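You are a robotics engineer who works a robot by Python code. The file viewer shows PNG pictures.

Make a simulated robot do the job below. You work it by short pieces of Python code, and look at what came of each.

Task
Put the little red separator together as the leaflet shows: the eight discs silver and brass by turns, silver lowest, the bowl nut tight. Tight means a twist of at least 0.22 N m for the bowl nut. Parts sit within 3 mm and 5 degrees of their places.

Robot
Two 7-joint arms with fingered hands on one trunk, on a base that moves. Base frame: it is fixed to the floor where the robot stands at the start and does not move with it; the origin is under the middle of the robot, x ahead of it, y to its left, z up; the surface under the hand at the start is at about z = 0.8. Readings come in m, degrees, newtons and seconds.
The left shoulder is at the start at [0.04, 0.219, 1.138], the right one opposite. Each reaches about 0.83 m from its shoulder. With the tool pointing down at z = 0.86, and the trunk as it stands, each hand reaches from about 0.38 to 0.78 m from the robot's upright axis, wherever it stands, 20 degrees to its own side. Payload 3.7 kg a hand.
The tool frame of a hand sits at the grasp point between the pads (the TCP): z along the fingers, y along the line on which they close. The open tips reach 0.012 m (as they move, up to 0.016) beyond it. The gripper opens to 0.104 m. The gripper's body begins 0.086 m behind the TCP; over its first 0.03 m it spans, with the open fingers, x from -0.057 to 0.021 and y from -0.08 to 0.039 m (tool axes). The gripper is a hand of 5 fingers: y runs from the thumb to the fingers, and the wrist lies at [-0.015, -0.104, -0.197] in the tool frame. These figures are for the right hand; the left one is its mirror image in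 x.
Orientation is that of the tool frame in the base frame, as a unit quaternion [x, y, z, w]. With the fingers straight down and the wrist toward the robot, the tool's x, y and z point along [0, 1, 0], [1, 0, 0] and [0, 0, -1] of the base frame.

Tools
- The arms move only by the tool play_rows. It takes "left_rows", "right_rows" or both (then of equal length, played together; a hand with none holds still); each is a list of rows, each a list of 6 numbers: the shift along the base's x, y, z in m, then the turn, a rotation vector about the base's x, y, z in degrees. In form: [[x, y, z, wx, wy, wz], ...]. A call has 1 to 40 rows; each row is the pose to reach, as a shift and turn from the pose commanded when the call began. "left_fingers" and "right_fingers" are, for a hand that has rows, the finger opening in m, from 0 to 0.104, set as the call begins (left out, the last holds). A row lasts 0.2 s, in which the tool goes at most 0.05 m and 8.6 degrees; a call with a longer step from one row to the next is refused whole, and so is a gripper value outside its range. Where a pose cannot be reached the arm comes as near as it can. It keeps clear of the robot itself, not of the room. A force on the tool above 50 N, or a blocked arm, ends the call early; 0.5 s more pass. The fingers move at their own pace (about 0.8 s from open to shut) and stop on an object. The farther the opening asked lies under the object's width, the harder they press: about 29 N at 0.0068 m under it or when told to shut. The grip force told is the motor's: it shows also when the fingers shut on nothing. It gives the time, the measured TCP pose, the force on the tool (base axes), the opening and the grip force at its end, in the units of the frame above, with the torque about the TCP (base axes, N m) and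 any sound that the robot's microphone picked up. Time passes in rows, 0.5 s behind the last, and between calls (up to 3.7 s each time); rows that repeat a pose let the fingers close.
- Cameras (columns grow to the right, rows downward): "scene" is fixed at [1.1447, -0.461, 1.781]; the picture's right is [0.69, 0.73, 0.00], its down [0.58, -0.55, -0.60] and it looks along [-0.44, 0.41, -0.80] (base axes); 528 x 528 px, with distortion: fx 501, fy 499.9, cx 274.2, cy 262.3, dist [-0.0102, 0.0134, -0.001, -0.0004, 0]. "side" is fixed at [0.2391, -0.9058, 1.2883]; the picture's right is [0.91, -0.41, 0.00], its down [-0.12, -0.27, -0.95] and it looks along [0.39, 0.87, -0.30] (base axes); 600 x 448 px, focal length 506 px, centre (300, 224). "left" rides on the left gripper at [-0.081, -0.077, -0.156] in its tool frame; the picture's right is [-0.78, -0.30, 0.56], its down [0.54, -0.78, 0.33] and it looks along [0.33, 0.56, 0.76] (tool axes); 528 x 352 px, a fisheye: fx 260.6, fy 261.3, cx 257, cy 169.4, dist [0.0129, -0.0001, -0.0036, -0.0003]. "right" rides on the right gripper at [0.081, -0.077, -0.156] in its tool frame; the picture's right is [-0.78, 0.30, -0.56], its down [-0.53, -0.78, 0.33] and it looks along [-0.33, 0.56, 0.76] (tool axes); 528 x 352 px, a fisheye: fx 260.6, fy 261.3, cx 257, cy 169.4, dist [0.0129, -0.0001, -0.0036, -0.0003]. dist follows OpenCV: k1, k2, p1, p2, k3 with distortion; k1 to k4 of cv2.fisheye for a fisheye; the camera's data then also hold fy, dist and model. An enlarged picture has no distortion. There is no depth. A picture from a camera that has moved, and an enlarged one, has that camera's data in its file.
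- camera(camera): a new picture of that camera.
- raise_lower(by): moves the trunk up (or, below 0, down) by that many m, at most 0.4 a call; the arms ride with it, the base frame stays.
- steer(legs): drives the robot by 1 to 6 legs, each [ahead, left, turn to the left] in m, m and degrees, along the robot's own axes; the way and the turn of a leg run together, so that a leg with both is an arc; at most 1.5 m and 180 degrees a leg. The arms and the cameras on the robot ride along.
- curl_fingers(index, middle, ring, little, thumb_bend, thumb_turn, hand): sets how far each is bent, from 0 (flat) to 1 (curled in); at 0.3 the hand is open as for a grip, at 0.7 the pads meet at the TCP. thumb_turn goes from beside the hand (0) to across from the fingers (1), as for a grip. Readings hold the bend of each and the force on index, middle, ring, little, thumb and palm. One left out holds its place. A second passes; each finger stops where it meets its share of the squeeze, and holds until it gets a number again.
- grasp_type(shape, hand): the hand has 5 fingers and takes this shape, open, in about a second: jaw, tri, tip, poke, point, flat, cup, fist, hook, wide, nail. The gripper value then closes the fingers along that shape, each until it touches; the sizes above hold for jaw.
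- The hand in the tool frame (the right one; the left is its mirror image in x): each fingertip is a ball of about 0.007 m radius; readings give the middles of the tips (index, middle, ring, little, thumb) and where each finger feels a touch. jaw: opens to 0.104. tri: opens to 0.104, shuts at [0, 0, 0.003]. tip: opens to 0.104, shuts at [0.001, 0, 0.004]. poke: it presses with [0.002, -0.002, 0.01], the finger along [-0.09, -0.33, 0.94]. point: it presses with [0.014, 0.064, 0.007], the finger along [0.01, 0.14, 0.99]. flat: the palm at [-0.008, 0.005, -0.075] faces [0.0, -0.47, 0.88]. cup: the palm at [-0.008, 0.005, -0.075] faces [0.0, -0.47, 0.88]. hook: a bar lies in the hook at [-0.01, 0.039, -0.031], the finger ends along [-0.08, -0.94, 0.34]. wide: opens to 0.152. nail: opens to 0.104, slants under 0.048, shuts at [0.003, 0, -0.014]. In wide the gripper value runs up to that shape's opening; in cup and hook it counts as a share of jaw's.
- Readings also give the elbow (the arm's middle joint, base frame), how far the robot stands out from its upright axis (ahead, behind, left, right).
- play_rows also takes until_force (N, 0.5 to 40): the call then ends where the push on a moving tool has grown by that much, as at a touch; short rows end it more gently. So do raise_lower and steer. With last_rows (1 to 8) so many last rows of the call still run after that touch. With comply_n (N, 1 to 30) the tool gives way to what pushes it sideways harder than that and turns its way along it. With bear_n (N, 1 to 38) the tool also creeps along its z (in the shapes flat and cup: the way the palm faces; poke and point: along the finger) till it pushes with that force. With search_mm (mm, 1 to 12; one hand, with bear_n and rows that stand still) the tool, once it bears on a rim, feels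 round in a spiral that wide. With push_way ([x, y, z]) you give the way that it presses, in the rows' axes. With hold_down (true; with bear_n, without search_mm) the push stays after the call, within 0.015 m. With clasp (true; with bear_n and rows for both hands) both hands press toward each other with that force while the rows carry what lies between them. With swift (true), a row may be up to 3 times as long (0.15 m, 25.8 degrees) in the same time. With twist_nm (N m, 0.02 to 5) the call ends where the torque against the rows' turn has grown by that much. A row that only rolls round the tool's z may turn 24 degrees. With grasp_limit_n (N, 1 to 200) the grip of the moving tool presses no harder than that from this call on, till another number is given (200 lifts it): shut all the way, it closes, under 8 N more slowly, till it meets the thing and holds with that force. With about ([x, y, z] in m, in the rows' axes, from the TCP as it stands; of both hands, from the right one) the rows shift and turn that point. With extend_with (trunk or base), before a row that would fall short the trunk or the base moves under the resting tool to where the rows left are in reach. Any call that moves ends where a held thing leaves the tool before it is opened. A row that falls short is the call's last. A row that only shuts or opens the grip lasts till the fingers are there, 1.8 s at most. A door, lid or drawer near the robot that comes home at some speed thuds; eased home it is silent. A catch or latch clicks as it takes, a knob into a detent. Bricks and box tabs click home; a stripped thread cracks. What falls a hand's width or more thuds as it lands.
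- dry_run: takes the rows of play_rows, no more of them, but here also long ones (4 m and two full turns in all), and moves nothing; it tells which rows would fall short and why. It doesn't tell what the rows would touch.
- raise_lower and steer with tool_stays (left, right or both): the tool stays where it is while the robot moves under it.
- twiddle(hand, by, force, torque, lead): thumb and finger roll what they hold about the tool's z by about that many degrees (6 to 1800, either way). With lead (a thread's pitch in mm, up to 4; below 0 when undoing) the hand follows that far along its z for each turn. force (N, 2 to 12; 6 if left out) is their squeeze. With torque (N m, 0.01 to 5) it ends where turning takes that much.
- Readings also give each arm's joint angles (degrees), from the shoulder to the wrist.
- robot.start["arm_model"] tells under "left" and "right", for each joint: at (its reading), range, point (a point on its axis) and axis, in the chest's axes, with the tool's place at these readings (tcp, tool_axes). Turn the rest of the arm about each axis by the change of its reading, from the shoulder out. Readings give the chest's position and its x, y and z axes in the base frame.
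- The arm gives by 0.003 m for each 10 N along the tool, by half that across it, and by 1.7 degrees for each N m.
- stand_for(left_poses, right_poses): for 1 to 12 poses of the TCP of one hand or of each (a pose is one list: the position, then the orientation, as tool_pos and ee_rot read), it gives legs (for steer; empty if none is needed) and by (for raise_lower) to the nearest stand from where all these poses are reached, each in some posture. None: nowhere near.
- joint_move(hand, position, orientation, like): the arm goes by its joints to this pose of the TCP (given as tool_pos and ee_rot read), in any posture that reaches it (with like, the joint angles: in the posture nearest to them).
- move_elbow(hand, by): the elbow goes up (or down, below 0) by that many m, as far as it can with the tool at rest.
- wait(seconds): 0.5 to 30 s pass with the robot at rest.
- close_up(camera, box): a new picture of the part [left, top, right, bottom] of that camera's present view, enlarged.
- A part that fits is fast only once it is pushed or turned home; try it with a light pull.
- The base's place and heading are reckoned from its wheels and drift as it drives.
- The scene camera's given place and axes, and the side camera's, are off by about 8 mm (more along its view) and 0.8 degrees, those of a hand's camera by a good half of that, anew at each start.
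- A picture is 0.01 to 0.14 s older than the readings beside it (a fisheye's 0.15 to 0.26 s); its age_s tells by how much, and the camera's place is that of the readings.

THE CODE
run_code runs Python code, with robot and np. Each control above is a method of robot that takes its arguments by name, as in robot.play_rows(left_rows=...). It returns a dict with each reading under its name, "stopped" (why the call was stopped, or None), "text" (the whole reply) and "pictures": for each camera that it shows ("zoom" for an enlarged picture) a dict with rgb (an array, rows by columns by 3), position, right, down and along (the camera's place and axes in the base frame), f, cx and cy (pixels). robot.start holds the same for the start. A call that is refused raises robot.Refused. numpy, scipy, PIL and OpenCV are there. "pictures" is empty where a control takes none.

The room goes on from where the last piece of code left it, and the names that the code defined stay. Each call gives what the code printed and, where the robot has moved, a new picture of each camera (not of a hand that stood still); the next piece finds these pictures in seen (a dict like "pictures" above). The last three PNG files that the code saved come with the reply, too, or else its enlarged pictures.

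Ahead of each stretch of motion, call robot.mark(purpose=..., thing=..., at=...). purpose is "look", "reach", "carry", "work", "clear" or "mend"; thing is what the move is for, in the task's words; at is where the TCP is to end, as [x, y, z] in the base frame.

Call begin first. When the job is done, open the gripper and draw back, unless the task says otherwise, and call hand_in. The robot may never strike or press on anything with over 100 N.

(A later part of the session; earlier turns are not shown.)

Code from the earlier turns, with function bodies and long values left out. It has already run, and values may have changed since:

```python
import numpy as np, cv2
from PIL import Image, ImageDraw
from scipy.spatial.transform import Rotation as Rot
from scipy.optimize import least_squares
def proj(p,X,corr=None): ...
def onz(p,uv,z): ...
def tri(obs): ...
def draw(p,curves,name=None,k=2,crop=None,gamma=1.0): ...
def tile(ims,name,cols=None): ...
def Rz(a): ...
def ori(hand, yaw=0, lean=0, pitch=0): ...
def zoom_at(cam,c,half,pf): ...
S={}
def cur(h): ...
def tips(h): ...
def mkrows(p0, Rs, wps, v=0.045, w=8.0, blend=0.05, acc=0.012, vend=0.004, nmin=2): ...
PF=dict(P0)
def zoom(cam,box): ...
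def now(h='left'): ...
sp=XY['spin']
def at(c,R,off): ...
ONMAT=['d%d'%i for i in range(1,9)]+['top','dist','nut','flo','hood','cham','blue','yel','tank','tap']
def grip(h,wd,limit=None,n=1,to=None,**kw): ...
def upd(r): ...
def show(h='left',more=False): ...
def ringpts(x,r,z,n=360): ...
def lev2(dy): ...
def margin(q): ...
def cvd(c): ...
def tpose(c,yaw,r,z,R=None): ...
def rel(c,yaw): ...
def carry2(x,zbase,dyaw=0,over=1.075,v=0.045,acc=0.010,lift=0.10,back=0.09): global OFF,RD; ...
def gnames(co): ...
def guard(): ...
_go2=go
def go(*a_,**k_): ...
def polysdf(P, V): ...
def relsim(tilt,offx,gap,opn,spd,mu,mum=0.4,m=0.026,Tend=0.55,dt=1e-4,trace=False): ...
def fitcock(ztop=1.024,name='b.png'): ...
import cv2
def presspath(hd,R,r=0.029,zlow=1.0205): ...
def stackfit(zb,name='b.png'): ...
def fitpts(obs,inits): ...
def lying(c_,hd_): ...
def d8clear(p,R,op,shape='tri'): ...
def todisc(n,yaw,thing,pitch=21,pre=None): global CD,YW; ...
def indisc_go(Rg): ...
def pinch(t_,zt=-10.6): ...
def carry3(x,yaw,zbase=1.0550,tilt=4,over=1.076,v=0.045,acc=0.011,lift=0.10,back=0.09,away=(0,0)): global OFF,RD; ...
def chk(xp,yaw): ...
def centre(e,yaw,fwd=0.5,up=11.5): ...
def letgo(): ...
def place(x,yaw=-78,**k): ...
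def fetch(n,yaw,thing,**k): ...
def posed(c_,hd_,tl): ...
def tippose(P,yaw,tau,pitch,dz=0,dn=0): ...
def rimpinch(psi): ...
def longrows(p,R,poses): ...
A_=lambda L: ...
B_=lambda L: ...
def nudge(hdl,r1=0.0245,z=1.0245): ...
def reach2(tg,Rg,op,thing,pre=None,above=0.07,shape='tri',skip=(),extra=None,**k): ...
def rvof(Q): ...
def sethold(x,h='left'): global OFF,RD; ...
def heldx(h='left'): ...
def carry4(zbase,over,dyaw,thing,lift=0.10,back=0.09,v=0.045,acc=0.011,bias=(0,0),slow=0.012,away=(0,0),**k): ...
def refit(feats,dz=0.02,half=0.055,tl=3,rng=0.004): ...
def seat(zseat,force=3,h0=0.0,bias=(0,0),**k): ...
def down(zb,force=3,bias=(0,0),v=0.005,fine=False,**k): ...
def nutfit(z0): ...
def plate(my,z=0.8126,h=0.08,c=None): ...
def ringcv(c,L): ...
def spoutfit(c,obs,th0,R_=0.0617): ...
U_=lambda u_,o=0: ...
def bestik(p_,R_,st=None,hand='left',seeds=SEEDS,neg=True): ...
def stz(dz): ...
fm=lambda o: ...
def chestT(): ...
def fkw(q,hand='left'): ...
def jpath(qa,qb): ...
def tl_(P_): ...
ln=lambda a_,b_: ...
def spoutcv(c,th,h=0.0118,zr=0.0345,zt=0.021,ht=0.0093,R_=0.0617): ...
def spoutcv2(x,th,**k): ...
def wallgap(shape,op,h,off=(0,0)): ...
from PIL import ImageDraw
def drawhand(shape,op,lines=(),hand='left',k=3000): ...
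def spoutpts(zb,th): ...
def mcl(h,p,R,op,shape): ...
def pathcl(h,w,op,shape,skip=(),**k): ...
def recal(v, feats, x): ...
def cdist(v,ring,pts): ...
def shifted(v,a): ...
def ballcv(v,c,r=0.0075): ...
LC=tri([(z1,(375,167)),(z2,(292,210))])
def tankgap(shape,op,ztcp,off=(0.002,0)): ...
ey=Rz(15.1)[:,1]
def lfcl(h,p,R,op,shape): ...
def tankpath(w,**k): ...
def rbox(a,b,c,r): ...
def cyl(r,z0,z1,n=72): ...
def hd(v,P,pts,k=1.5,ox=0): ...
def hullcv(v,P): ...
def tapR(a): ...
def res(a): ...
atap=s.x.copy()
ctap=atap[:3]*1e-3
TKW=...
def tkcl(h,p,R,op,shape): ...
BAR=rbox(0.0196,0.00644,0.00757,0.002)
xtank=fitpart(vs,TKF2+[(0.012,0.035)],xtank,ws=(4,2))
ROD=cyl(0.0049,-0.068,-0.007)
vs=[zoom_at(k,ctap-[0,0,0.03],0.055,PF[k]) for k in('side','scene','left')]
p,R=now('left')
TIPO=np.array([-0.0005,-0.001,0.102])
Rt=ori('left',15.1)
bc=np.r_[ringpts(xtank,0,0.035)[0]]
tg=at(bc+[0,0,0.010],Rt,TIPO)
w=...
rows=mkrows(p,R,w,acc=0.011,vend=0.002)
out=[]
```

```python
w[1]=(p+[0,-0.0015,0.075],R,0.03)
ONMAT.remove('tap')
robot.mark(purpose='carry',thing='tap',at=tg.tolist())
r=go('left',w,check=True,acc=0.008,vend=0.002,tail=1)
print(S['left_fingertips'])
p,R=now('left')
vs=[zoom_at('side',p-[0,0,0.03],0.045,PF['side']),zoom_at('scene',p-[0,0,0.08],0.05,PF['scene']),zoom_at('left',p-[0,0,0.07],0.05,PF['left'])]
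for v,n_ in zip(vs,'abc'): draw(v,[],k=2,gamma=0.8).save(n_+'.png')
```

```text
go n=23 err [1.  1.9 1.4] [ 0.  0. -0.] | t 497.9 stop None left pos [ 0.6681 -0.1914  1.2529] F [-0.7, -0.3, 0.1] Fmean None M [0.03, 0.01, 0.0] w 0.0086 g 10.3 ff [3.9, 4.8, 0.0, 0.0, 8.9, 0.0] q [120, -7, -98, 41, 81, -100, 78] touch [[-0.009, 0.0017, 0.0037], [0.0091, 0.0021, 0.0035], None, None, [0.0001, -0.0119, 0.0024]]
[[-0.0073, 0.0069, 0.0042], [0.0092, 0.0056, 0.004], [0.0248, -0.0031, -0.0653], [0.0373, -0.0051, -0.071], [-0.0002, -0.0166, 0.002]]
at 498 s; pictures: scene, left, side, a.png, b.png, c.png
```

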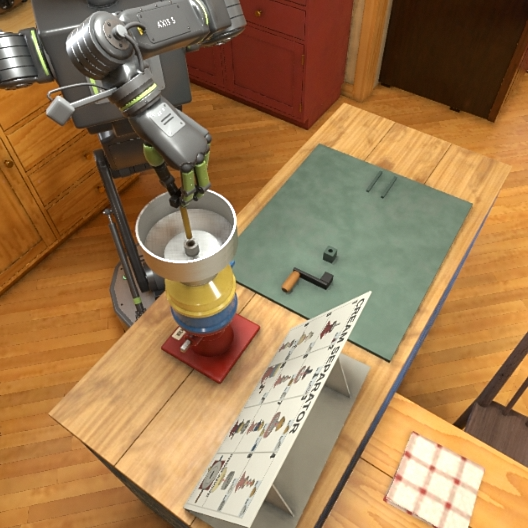

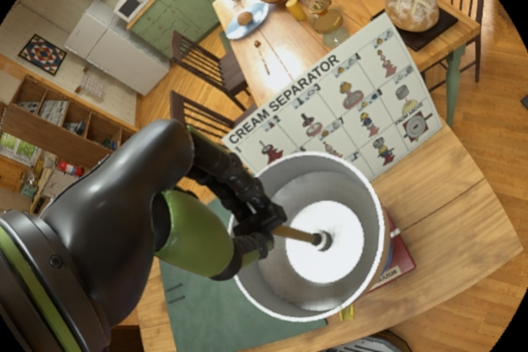

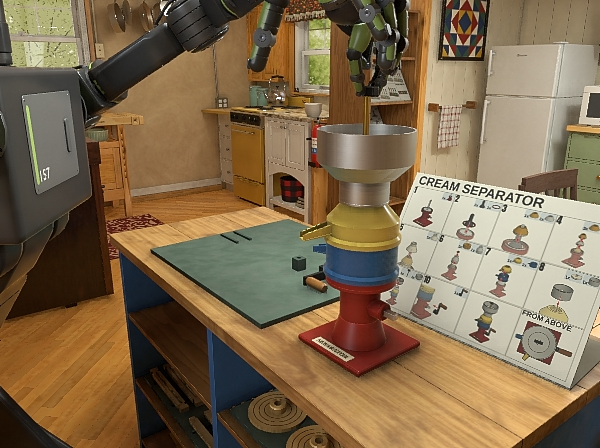

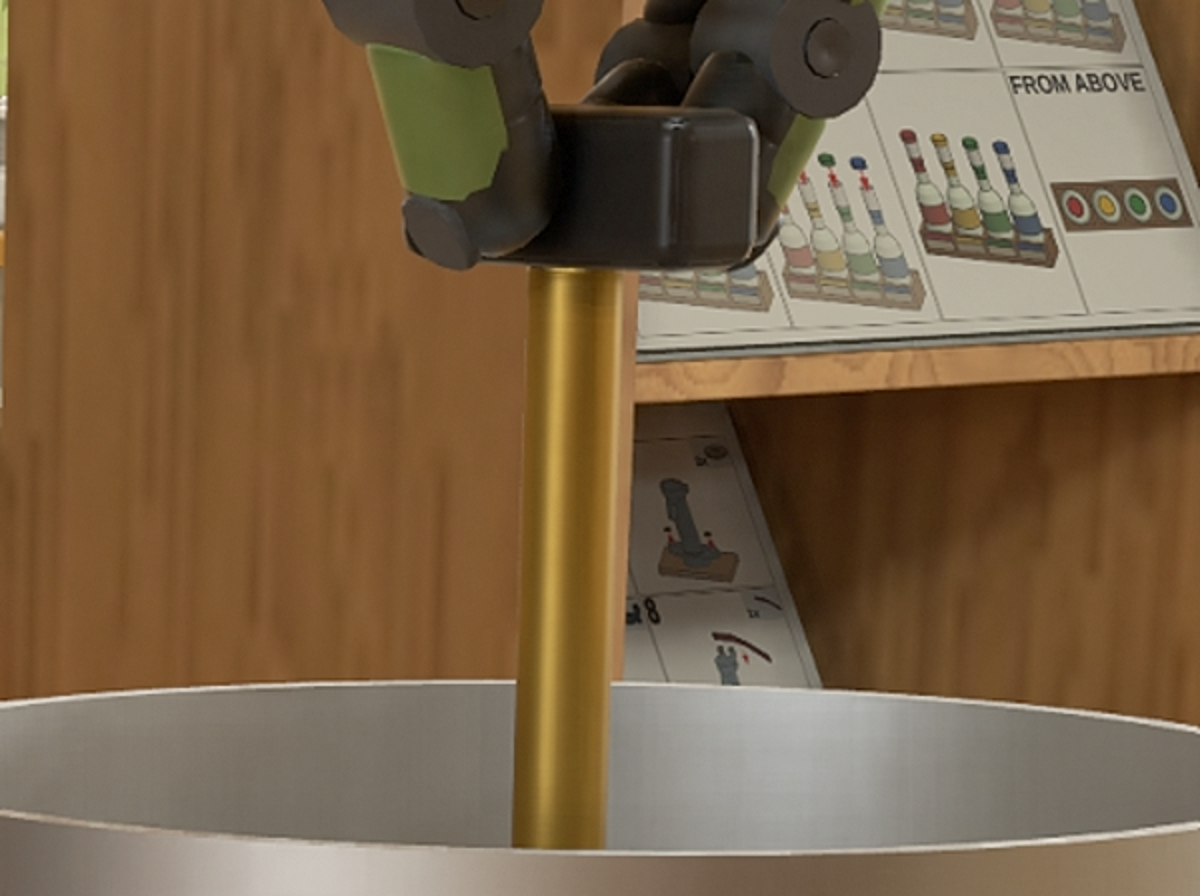

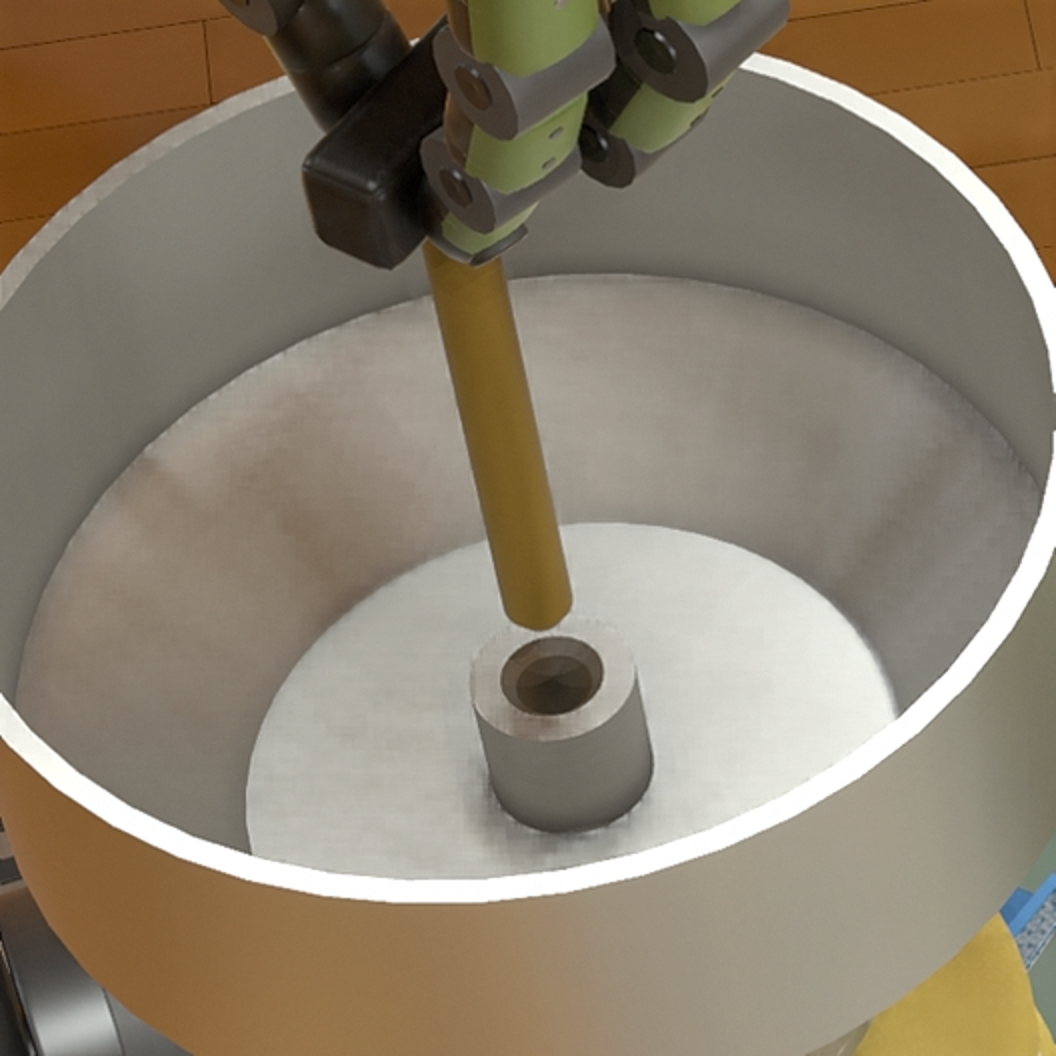

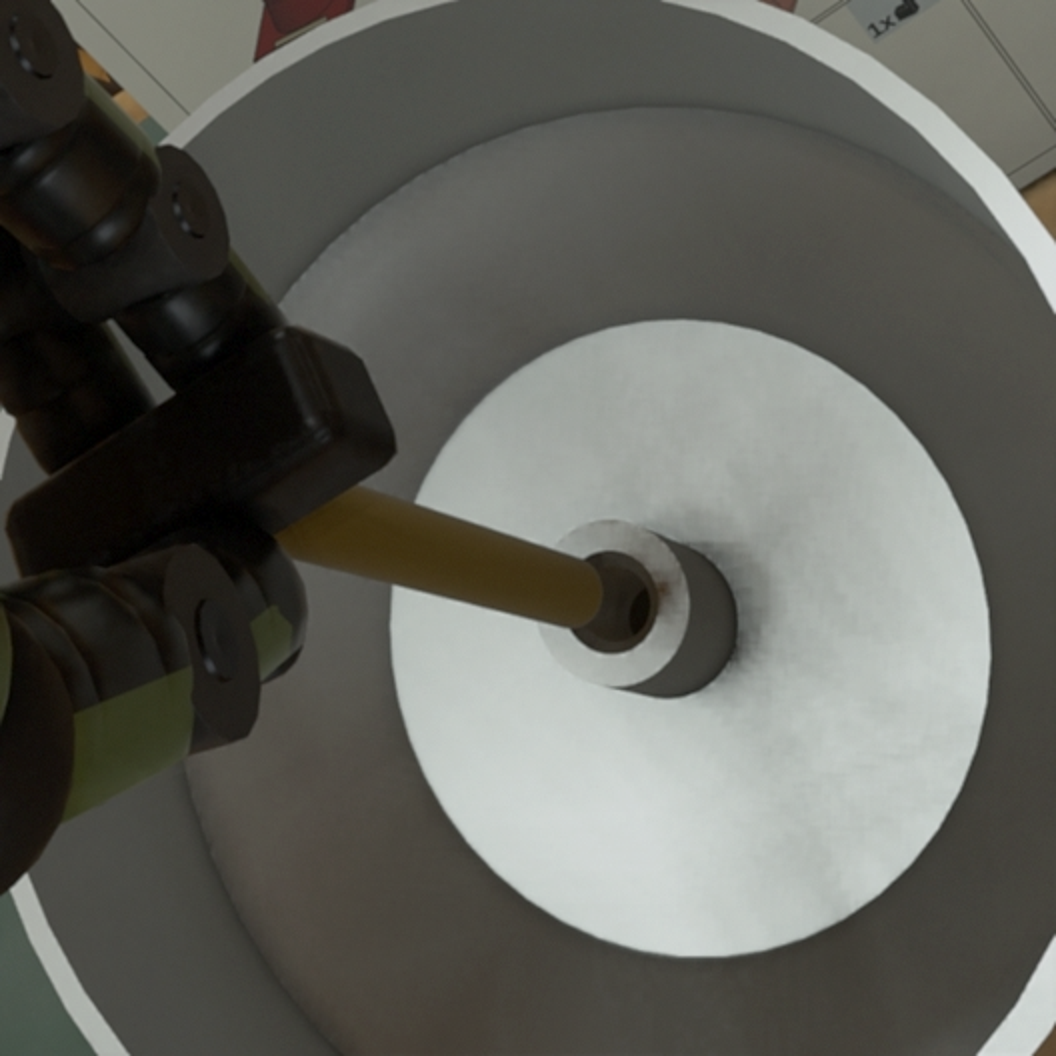

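```python
vA,vBc,vC=vs
# bring each view onto the boss (scene, left) by an image shift
def shiftto(v,P,px,k=2): 
    u=proj(v,np.array(P)[None])[0]; return shifted(v,np.array(px)/k-u),np.array(px)/k-u
vB2,d1=shiftto(vBc,bc,(552,676)); vC2,d2=shiftto(vC,bc,(613,602)); print(d1,d2)
def res(a):
    c=a[:3]*1e-3; Q=tapR(a); B=BAR@Q.T+c; C=cyl(0.0049,-a[6]*1e-3,0)@Q.T+c
    return np.r_[hd(vA,C,[(529,280),(521,560),(513,840),(622,280),(614,560),(606,840)],2),
      hd(vA,B,[(600,104),(700,106),(759,190),(560,266),(680,271)],2),
      hd(vB2,C,[(429,270),(465,430),(503,600),(504,270),(538,430),(570,590),(541,630),(520,624),(562,620)],2),
      hd(vB2,B,[(308,200),(350,252),(405,255),(335,128),(400,63)],2),
      hd(vC2,C,[(400,498),(560,553),(400,588),(560,626),(603,594)],2)*0.7]
s=least_squares(res,[*((p+R@[-0.0005,-0.004,0.003])*1e3),105,0.1,0.1,96],diff_step=1e-4); print(s.x.round(2),s.fun.round(1))
a_=s.x; tip=a_[:3]*1e-3+tapR(a_)@[0,0,-a_[6]*1e-3]; print('tip-boss',((tip-bc)*1e3).round(1),'bar-boss',(a_[:3]-bc*1e3).round(1))
print('bar in tool',(R.T@(a_[:3]*1e-3-p)).round(4))
```

```text
[0.32628683 2.95158625] [-2.68244941  5.85055459]
[ 6.6492e+02 -1.9301e+02  1.2491e+03  1.0606e+02 -2.5000e-01 -6.4000e-01
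  9.3910e+01] [-1.1 -0.7 -0.3  0.   0.1  0.2  0.7  1.   3.2  2.8  2.9 -0.8 -0.5 -0.1
  0.2  0.1 -1.   0.6 -1.  -0.2 -0.8 -3.6 -2.6  1.2  1.4 -0.4 -0.5  1.4
  0.   0.9]
tip-boss [-0.3  0.7 15.7] bar-boss [ -1.4   1.1 109.6]
bar in tool [-0.0007 -0.0035  0.0038]
at 498 s; pictures: none, as the robot has not moved
```

```python
print(vC['position'], cur('left')[0] if callable(cur) else cur)
vn=[zoom_at('side',p-[0,0,0.03],0.045,PF['side']),zoom_at('scene',p-[0,0,0.08],0.05,PF['scene']),zoom_at('left',p-[0,0,0.07],0.05,PF['left'])]
print(vn[2]['position'])
Q=tapR(a_); c=a_[:3]*1e-3; C=cyl(0.0049,-0.094,-0.007)@Q.T+c; B=BAR@Q.T+c
tile([draw(v,[hullcv(v,C),hullcv(v,B)],k=1.5,gamma=0.7) for v in (vn[0],shifted(vn[1],d1))],'a.png')
```

```text
[ 0.6148 -0.2894  1.4085] [ 0.66814035 -0.19138779  1.25293245]
[ 0.6148 -0.2894  1.4085]
at 498 s; pictures: a.png
```

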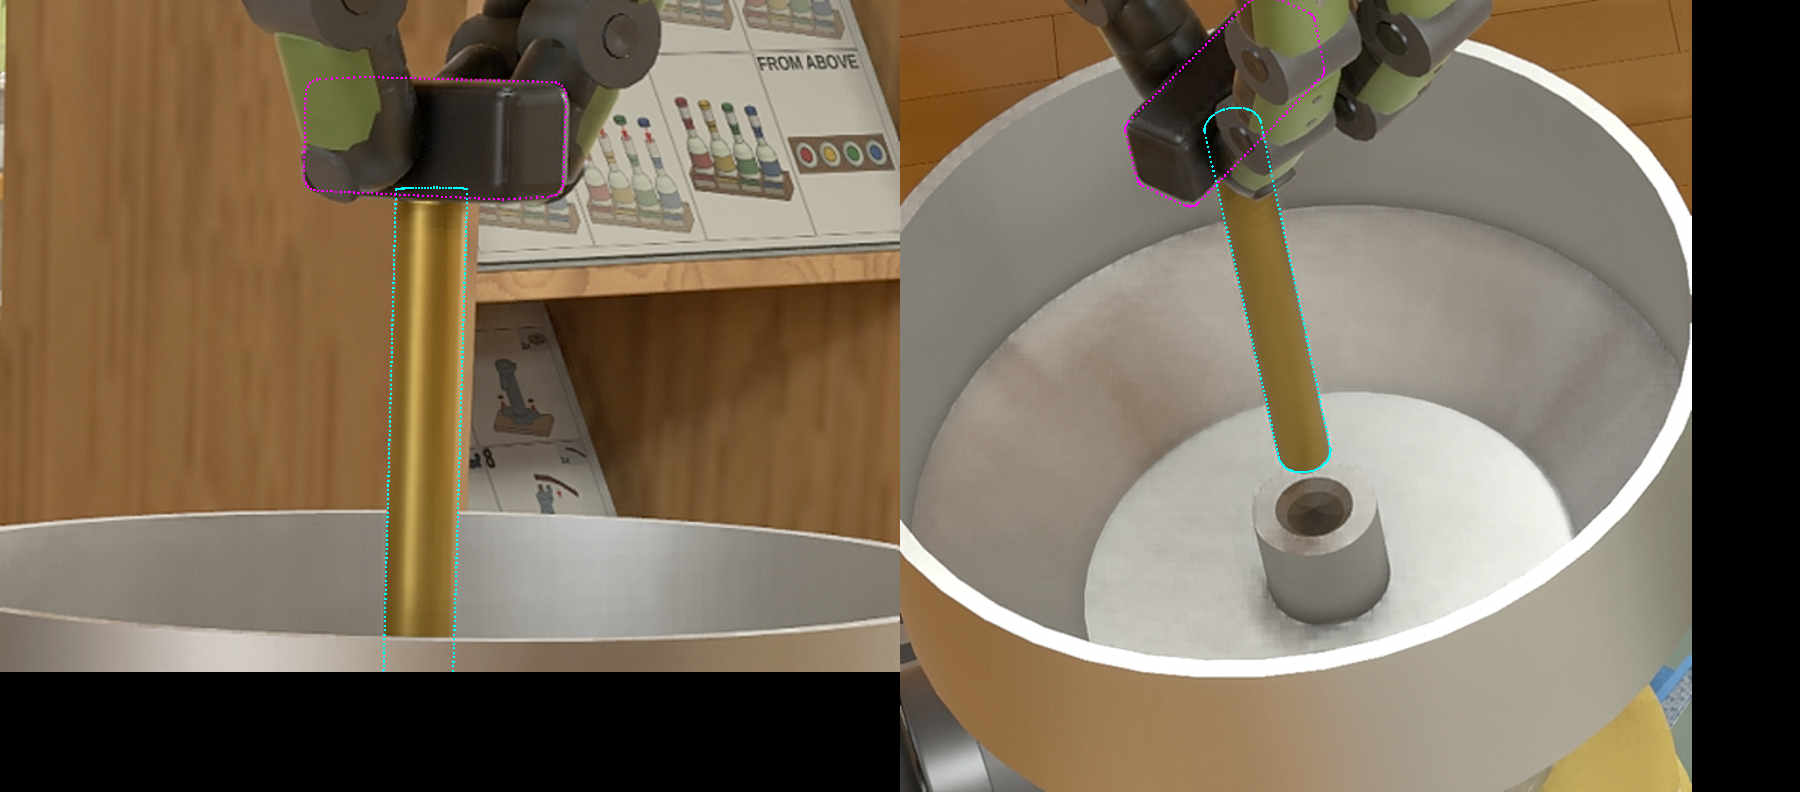

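```python
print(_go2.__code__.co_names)
p,R=now('left'); TIPO=R.T@(tip-p)
Rt=Rz(-0.4)@Rot.from_rotvec(np.radians([0.25,0.6,0])).as_matrix()@R
t1=at(bc+[0,0,0.006],Rt,TIPO); t2=at(bc+[0,0,-0.031],Rt,TIPO)
robot.mark(purpose='carry',thing='tap',at=t2.tolist())
r=go('left',[(t1,Rt,0.002),(t2,Rt)],v=0.0035,acc=0.003,vend=0.003,until_force=3.5)
p,R=now('left'); print('tip-boss',((p+R@TIPO-bc)*1e3).round(1),S['left_fingertips'])
vs=[zoom_at('side',p-[0,0,0.01],0.045,PF['side']),zoom_at('scene',p-[0,0,0.045],0.05,PF['scene'])]
tile([draw(v,[],k=1.5,gamma=0.7) for v in vs],'a.png')
```

```text
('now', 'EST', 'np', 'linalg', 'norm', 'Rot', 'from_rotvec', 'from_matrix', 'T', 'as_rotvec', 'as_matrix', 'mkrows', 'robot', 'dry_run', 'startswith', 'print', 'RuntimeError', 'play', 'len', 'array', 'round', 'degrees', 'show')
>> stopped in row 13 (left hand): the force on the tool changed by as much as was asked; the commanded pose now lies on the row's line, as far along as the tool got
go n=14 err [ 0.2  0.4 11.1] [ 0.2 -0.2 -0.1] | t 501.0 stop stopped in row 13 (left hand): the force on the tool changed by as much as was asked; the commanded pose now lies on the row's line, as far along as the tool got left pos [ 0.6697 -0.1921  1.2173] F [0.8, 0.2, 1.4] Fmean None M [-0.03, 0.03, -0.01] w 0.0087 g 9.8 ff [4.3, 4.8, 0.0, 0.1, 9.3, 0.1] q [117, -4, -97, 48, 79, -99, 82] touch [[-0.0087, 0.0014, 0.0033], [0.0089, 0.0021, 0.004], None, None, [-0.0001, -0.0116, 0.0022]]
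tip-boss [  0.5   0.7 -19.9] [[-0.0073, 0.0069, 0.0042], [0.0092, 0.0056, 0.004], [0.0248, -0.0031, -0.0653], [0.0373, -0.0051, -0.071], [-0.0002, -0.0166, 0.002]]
at 501 s; pictures: scene, left, side, a.png
```

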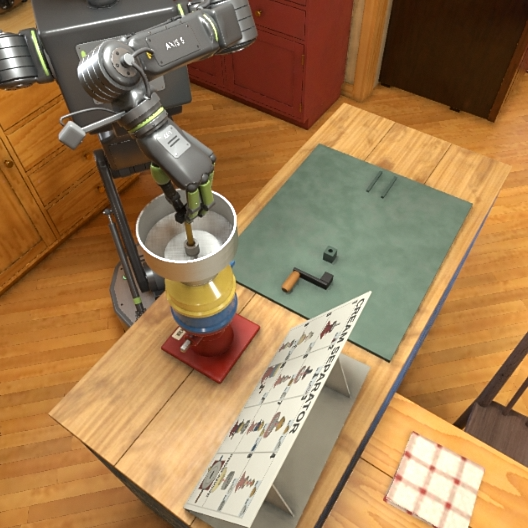

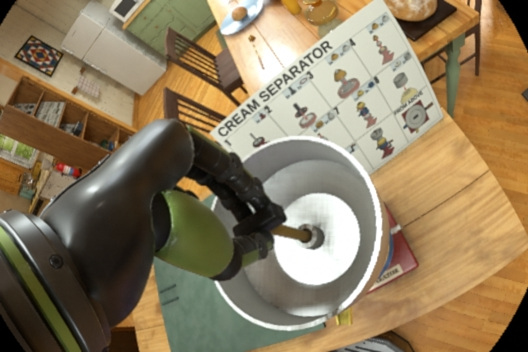

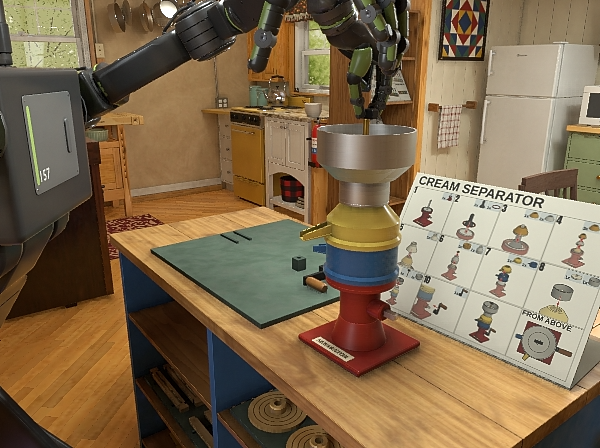

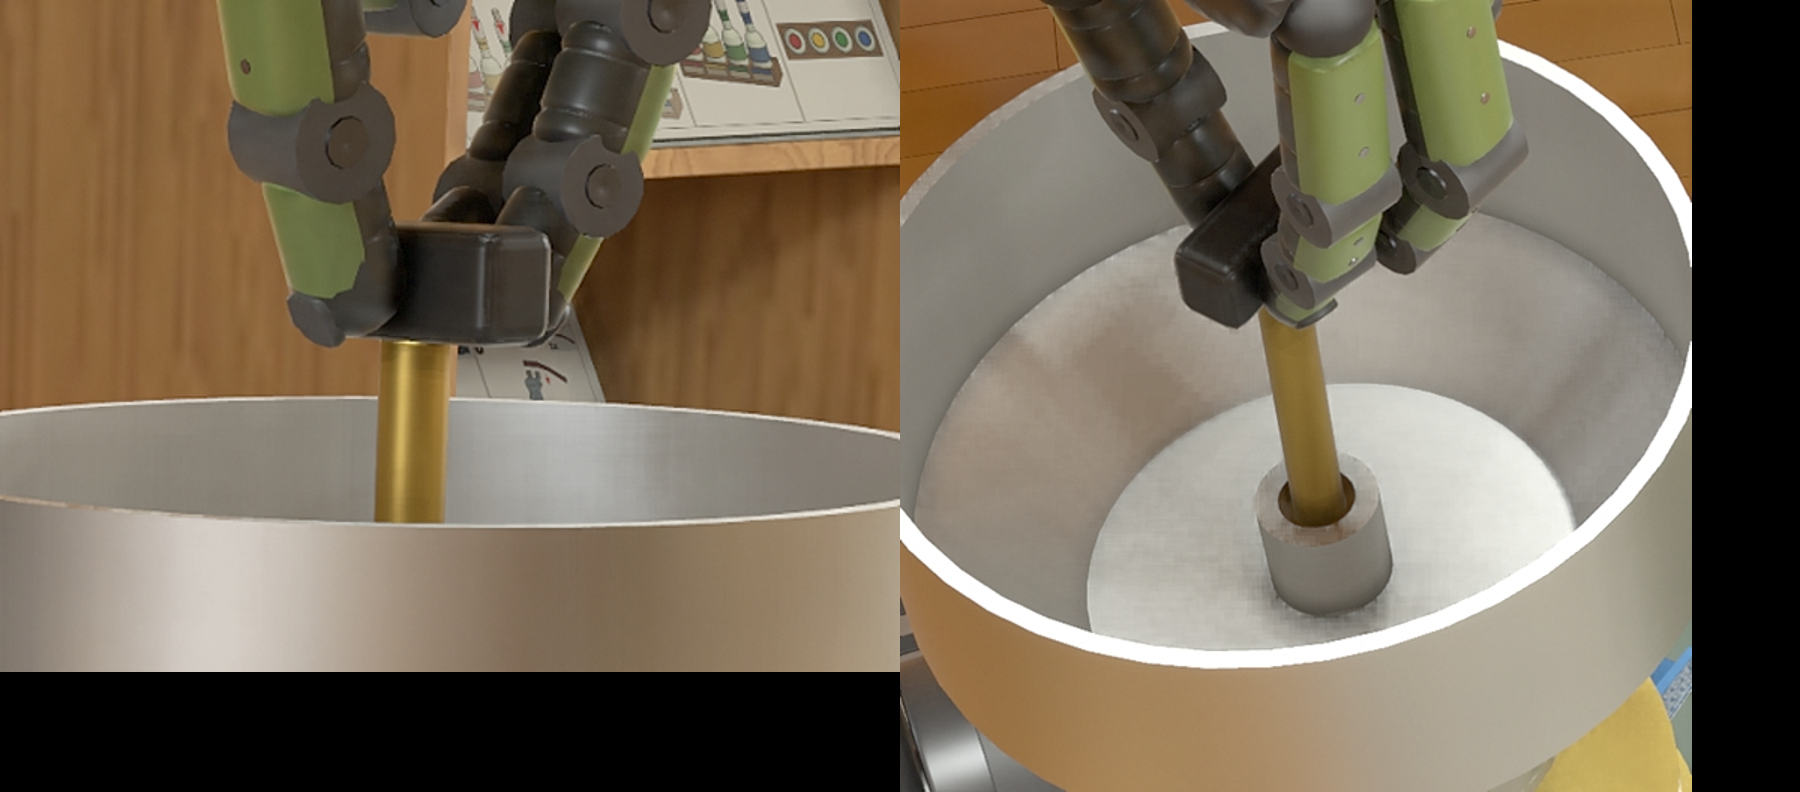

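```python
z1=zoom('side',[455,285,520,345]); z2=zoom('side',[400,268,460,328]); z3=zoom('side',[505,312,580,385])
z4=zoom('scene',[205,430,265,490]); 
tile([draw(z1,[],k=1.5),draw(z2,[],k=1.5)],'a.png'); tile([draw(z3,[],k=1.5),draw(z4,[],k=1.5)],'b.png')
z5=zoom('left',[362,125,412,175]); draw(z5,[],k=1.5).save('c.png')
```

```text
at 501 s; pictures: a.png, b.png, c.png
```

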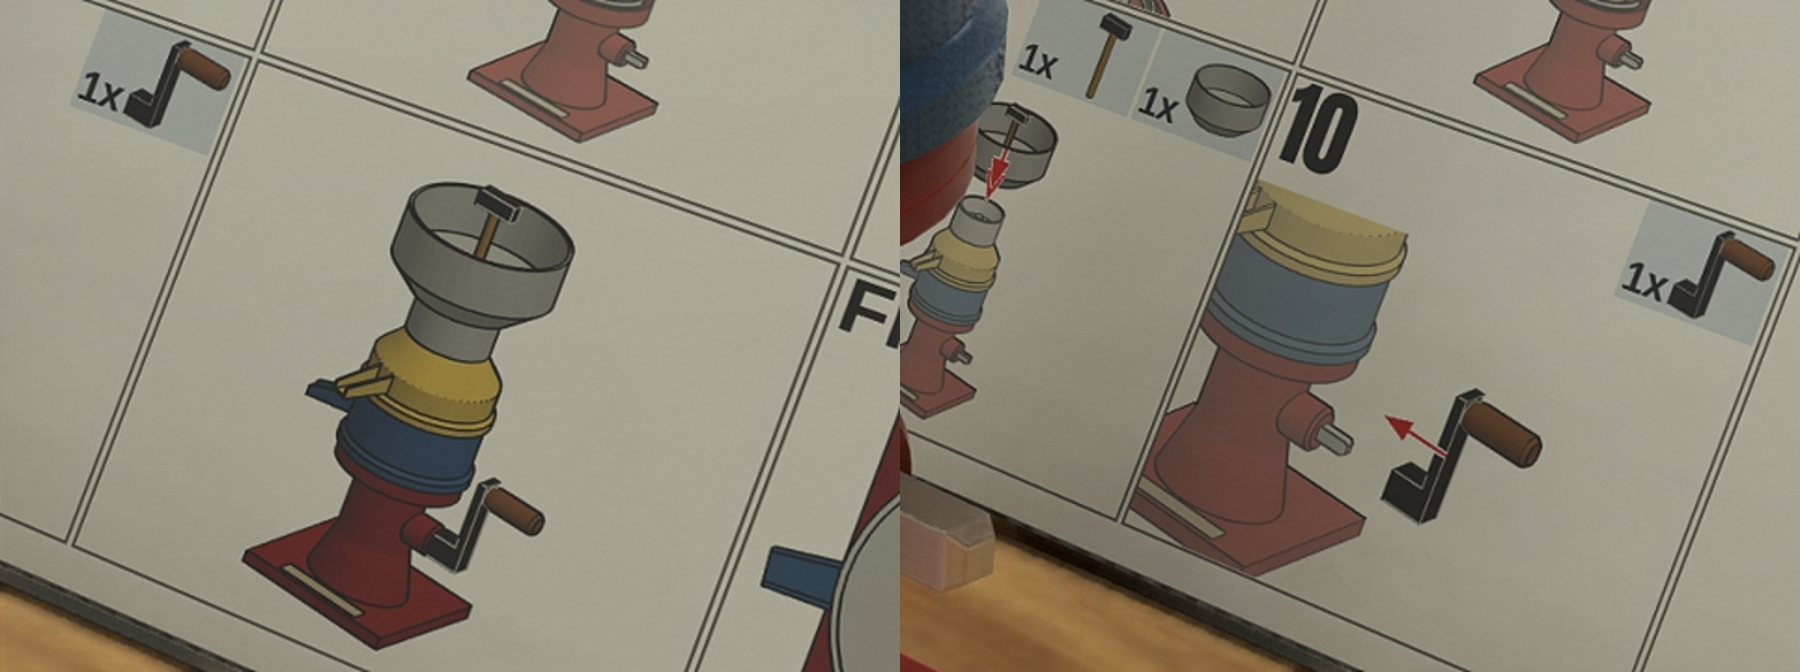

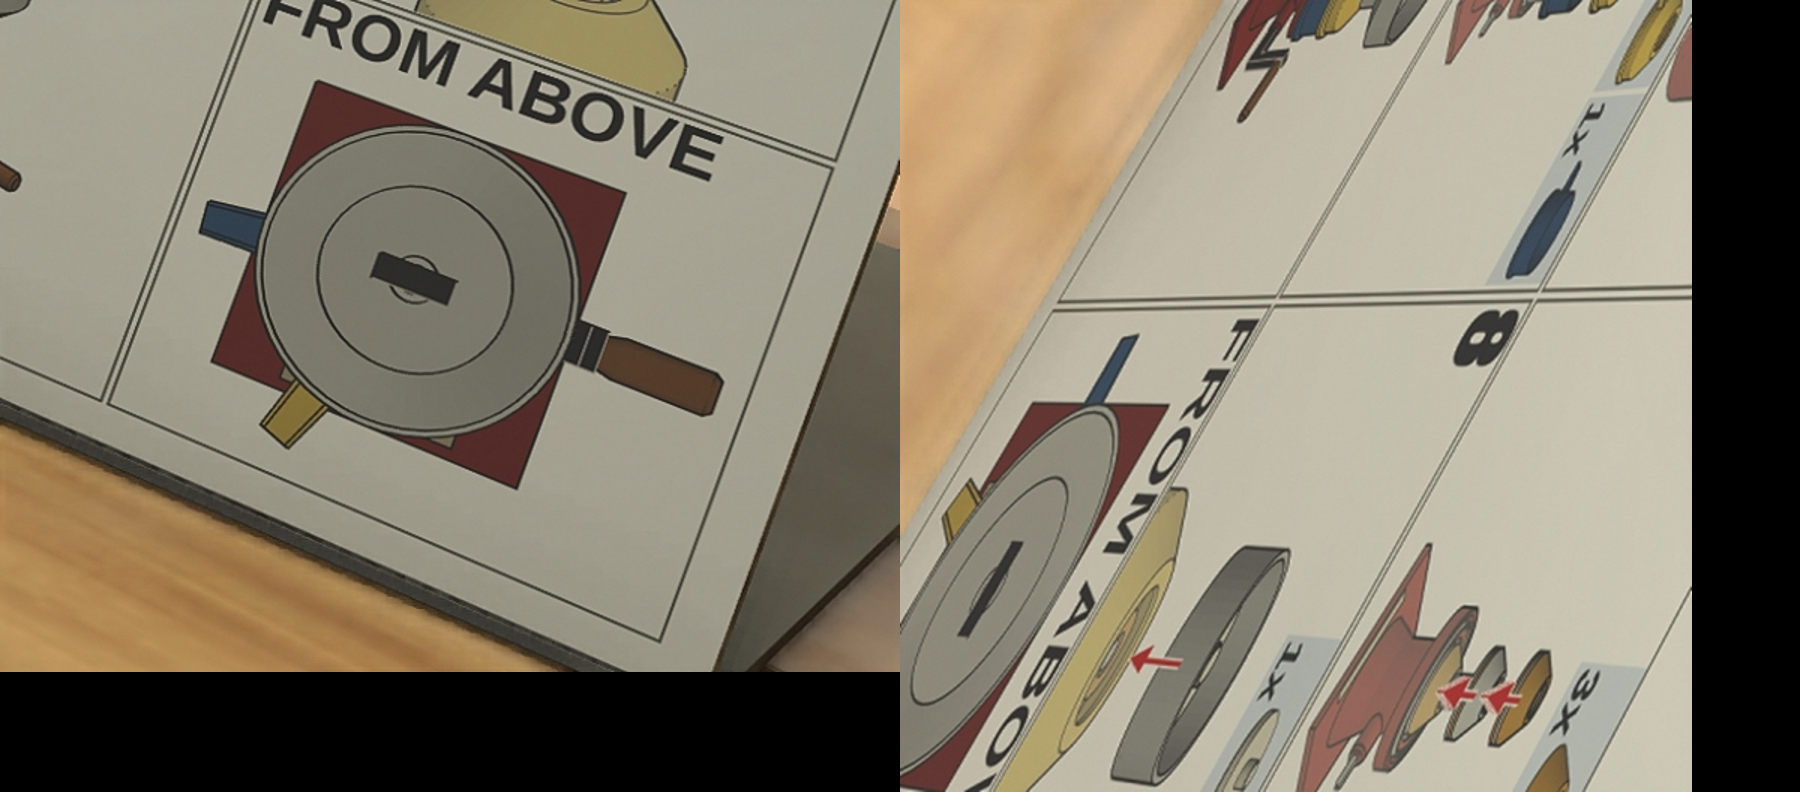

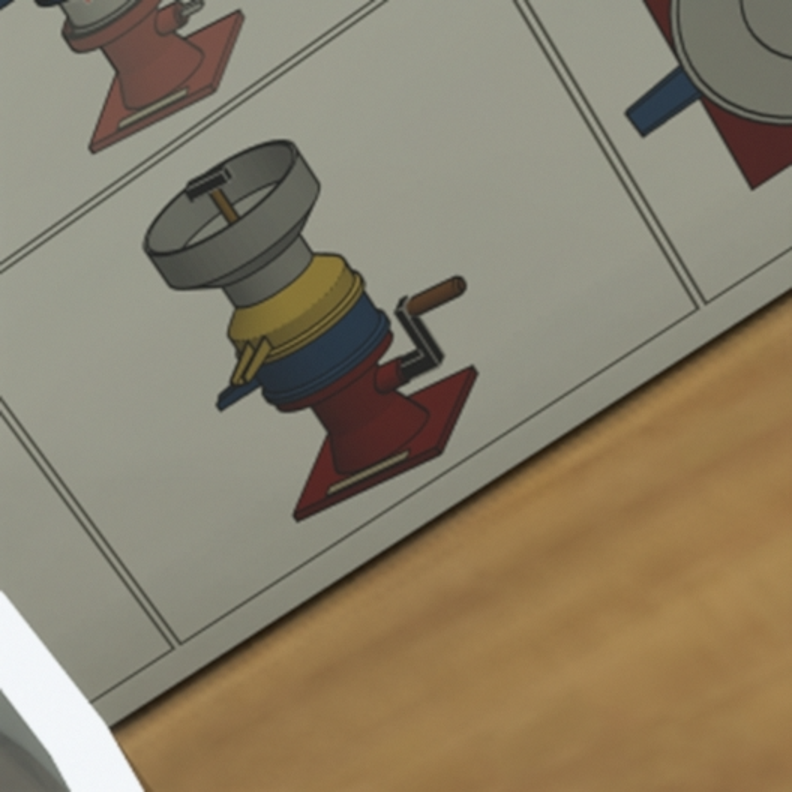

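```python
zz1=zoom('side',[492,378,600,400]) if False else None
# leaflet plane from three corners
fs=robot.camera(camera='scene')['pictures']['scene']; fd=robot.camera(camera='side')['pictures']['side']
za=zoom('side',[555,365,599,398]); zb=zoom('scene',[165,485,208,527])
tile([draw(za,[],k=1),draw(zb,[],k=1)],'c.png')
def rect(v,c,u_,w_,half,n=900):
    g=np.linspace(-half,half,n); A,B=np.meshgrid(g,g); P=c+A.ravel()[:,None]*u_-B.ravel()[:,None]*w_
    uv=proj(v,P).astype(np.float32).reshape(n,n,2); return cv2.remap(v['rgb'],uv[...,0],uv[...,1],cv2.INTER_CUBIC)
print(fs.keys())
```

```text
dict_keys(['position', 'right', 'down', 'along', 'f', 'cx', 'cy', 'fy', 'dist', 'model', 'age_s', 'rgb'])
at 501 s; pictures: c.png
```

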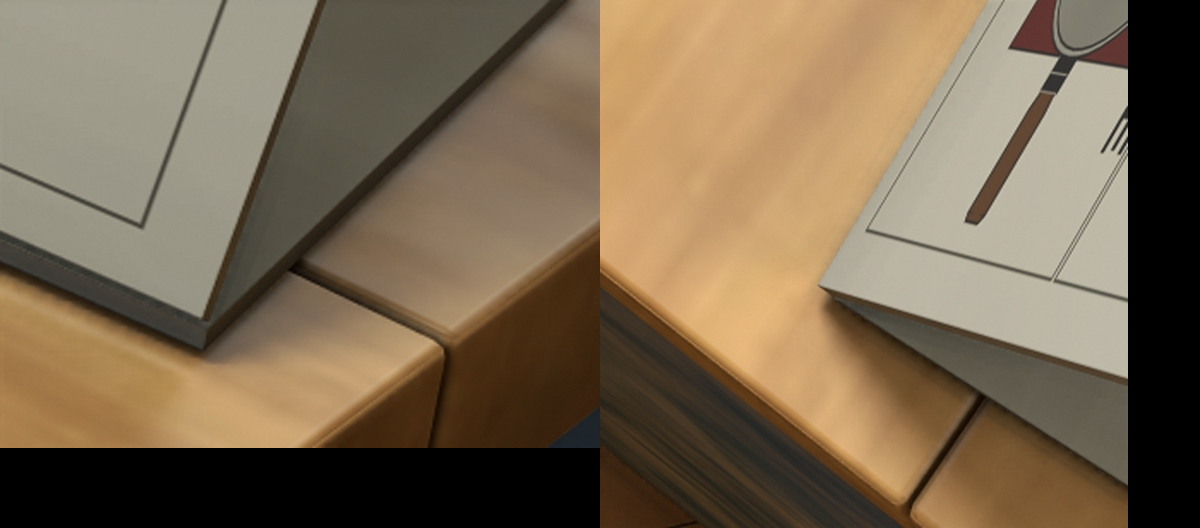

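```python
LB=tri([(za,(201,318)),(zb,(819-600,285))]); print(LB,LC)
u_=-ey; w_=(LC-LB)-u_*((LC-LB)@u_); print(np.linalg.norm(w_),(LC-LB)@u_); w_/=np.linalg.norm(w_); n_=np.cross(u_,w_)
def onplane(v,uv):
    a=onz(v,uv,0.9); b=onz(v,uv,0.8); t=((LB-a)@n_)/((b-a)@n_); return a+t*(b-a)
c1=onplane(z1,(420/1.5,410/1.5)); z1b=zoom('side',[462,295,505,345])
im1=rect(z1,c1,u_,w_,0.042); c2=onplane(z3,(460/1.5,300/1.5)); im2=rect(z3,c2,u_,w_,0.05)
def grid(im,st=50):
    o=Image.fromarray(im); d=ImageDraw.Draw(o)
    for i in range(0,900,st):
        d.line([(i,0),(i,8)],fill='red'); d.line([(0,i),(8,i)],fill='red')
    return o
tile([grid(im1),grid(im2)],'a.png')
```

```text
[ 0.90018861 -0.44786225  0.80610521] [ 0.91086692 -0.00291538  1.06548915]
0.2884641895477264 -0.4268022749817807
at 501 s; pictures: a.png
```

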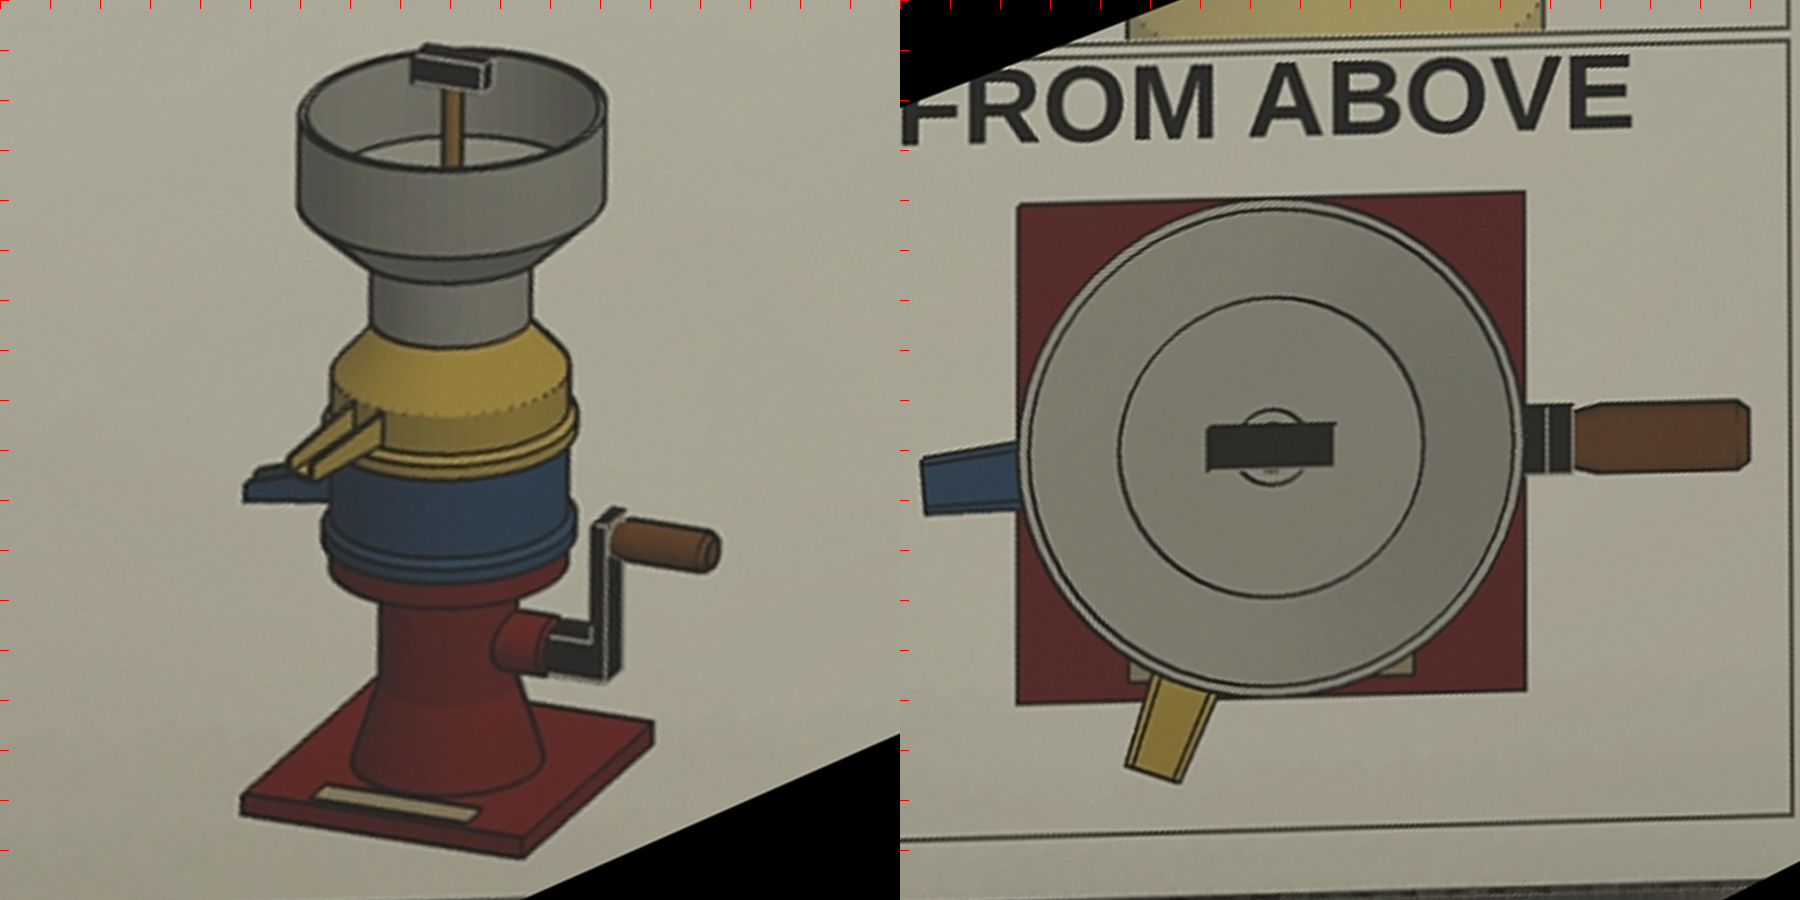

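```python
ck=np.array([0.705,0.06,0.822]); shf=np.r_[sp-ey[:2]*0.07,0.888]
vK=[zoom_at(k,ck,0.065,PF[k]) for k in('side','scene')]
vS=[zoom_at(k,shf,0.03,PF[k]) for k in('side','scene')]
vM=[zoom_at(k,np.r_[sp,0.885],0.10,PF[k]) for k in('side','scene')]
tile([draw(v,[],k=1.6,gamma=0.6) for v in vK],'a.png'); tile([draw(v,[],k=1.6,gamma=0.8) for v in vS],'b.png'); tile([draw(v,[],k=1.6,gamma=0.7) for v in vM],'c.png')
```

```text
at 501 s; pictures: a.png, b.png, c.png
```

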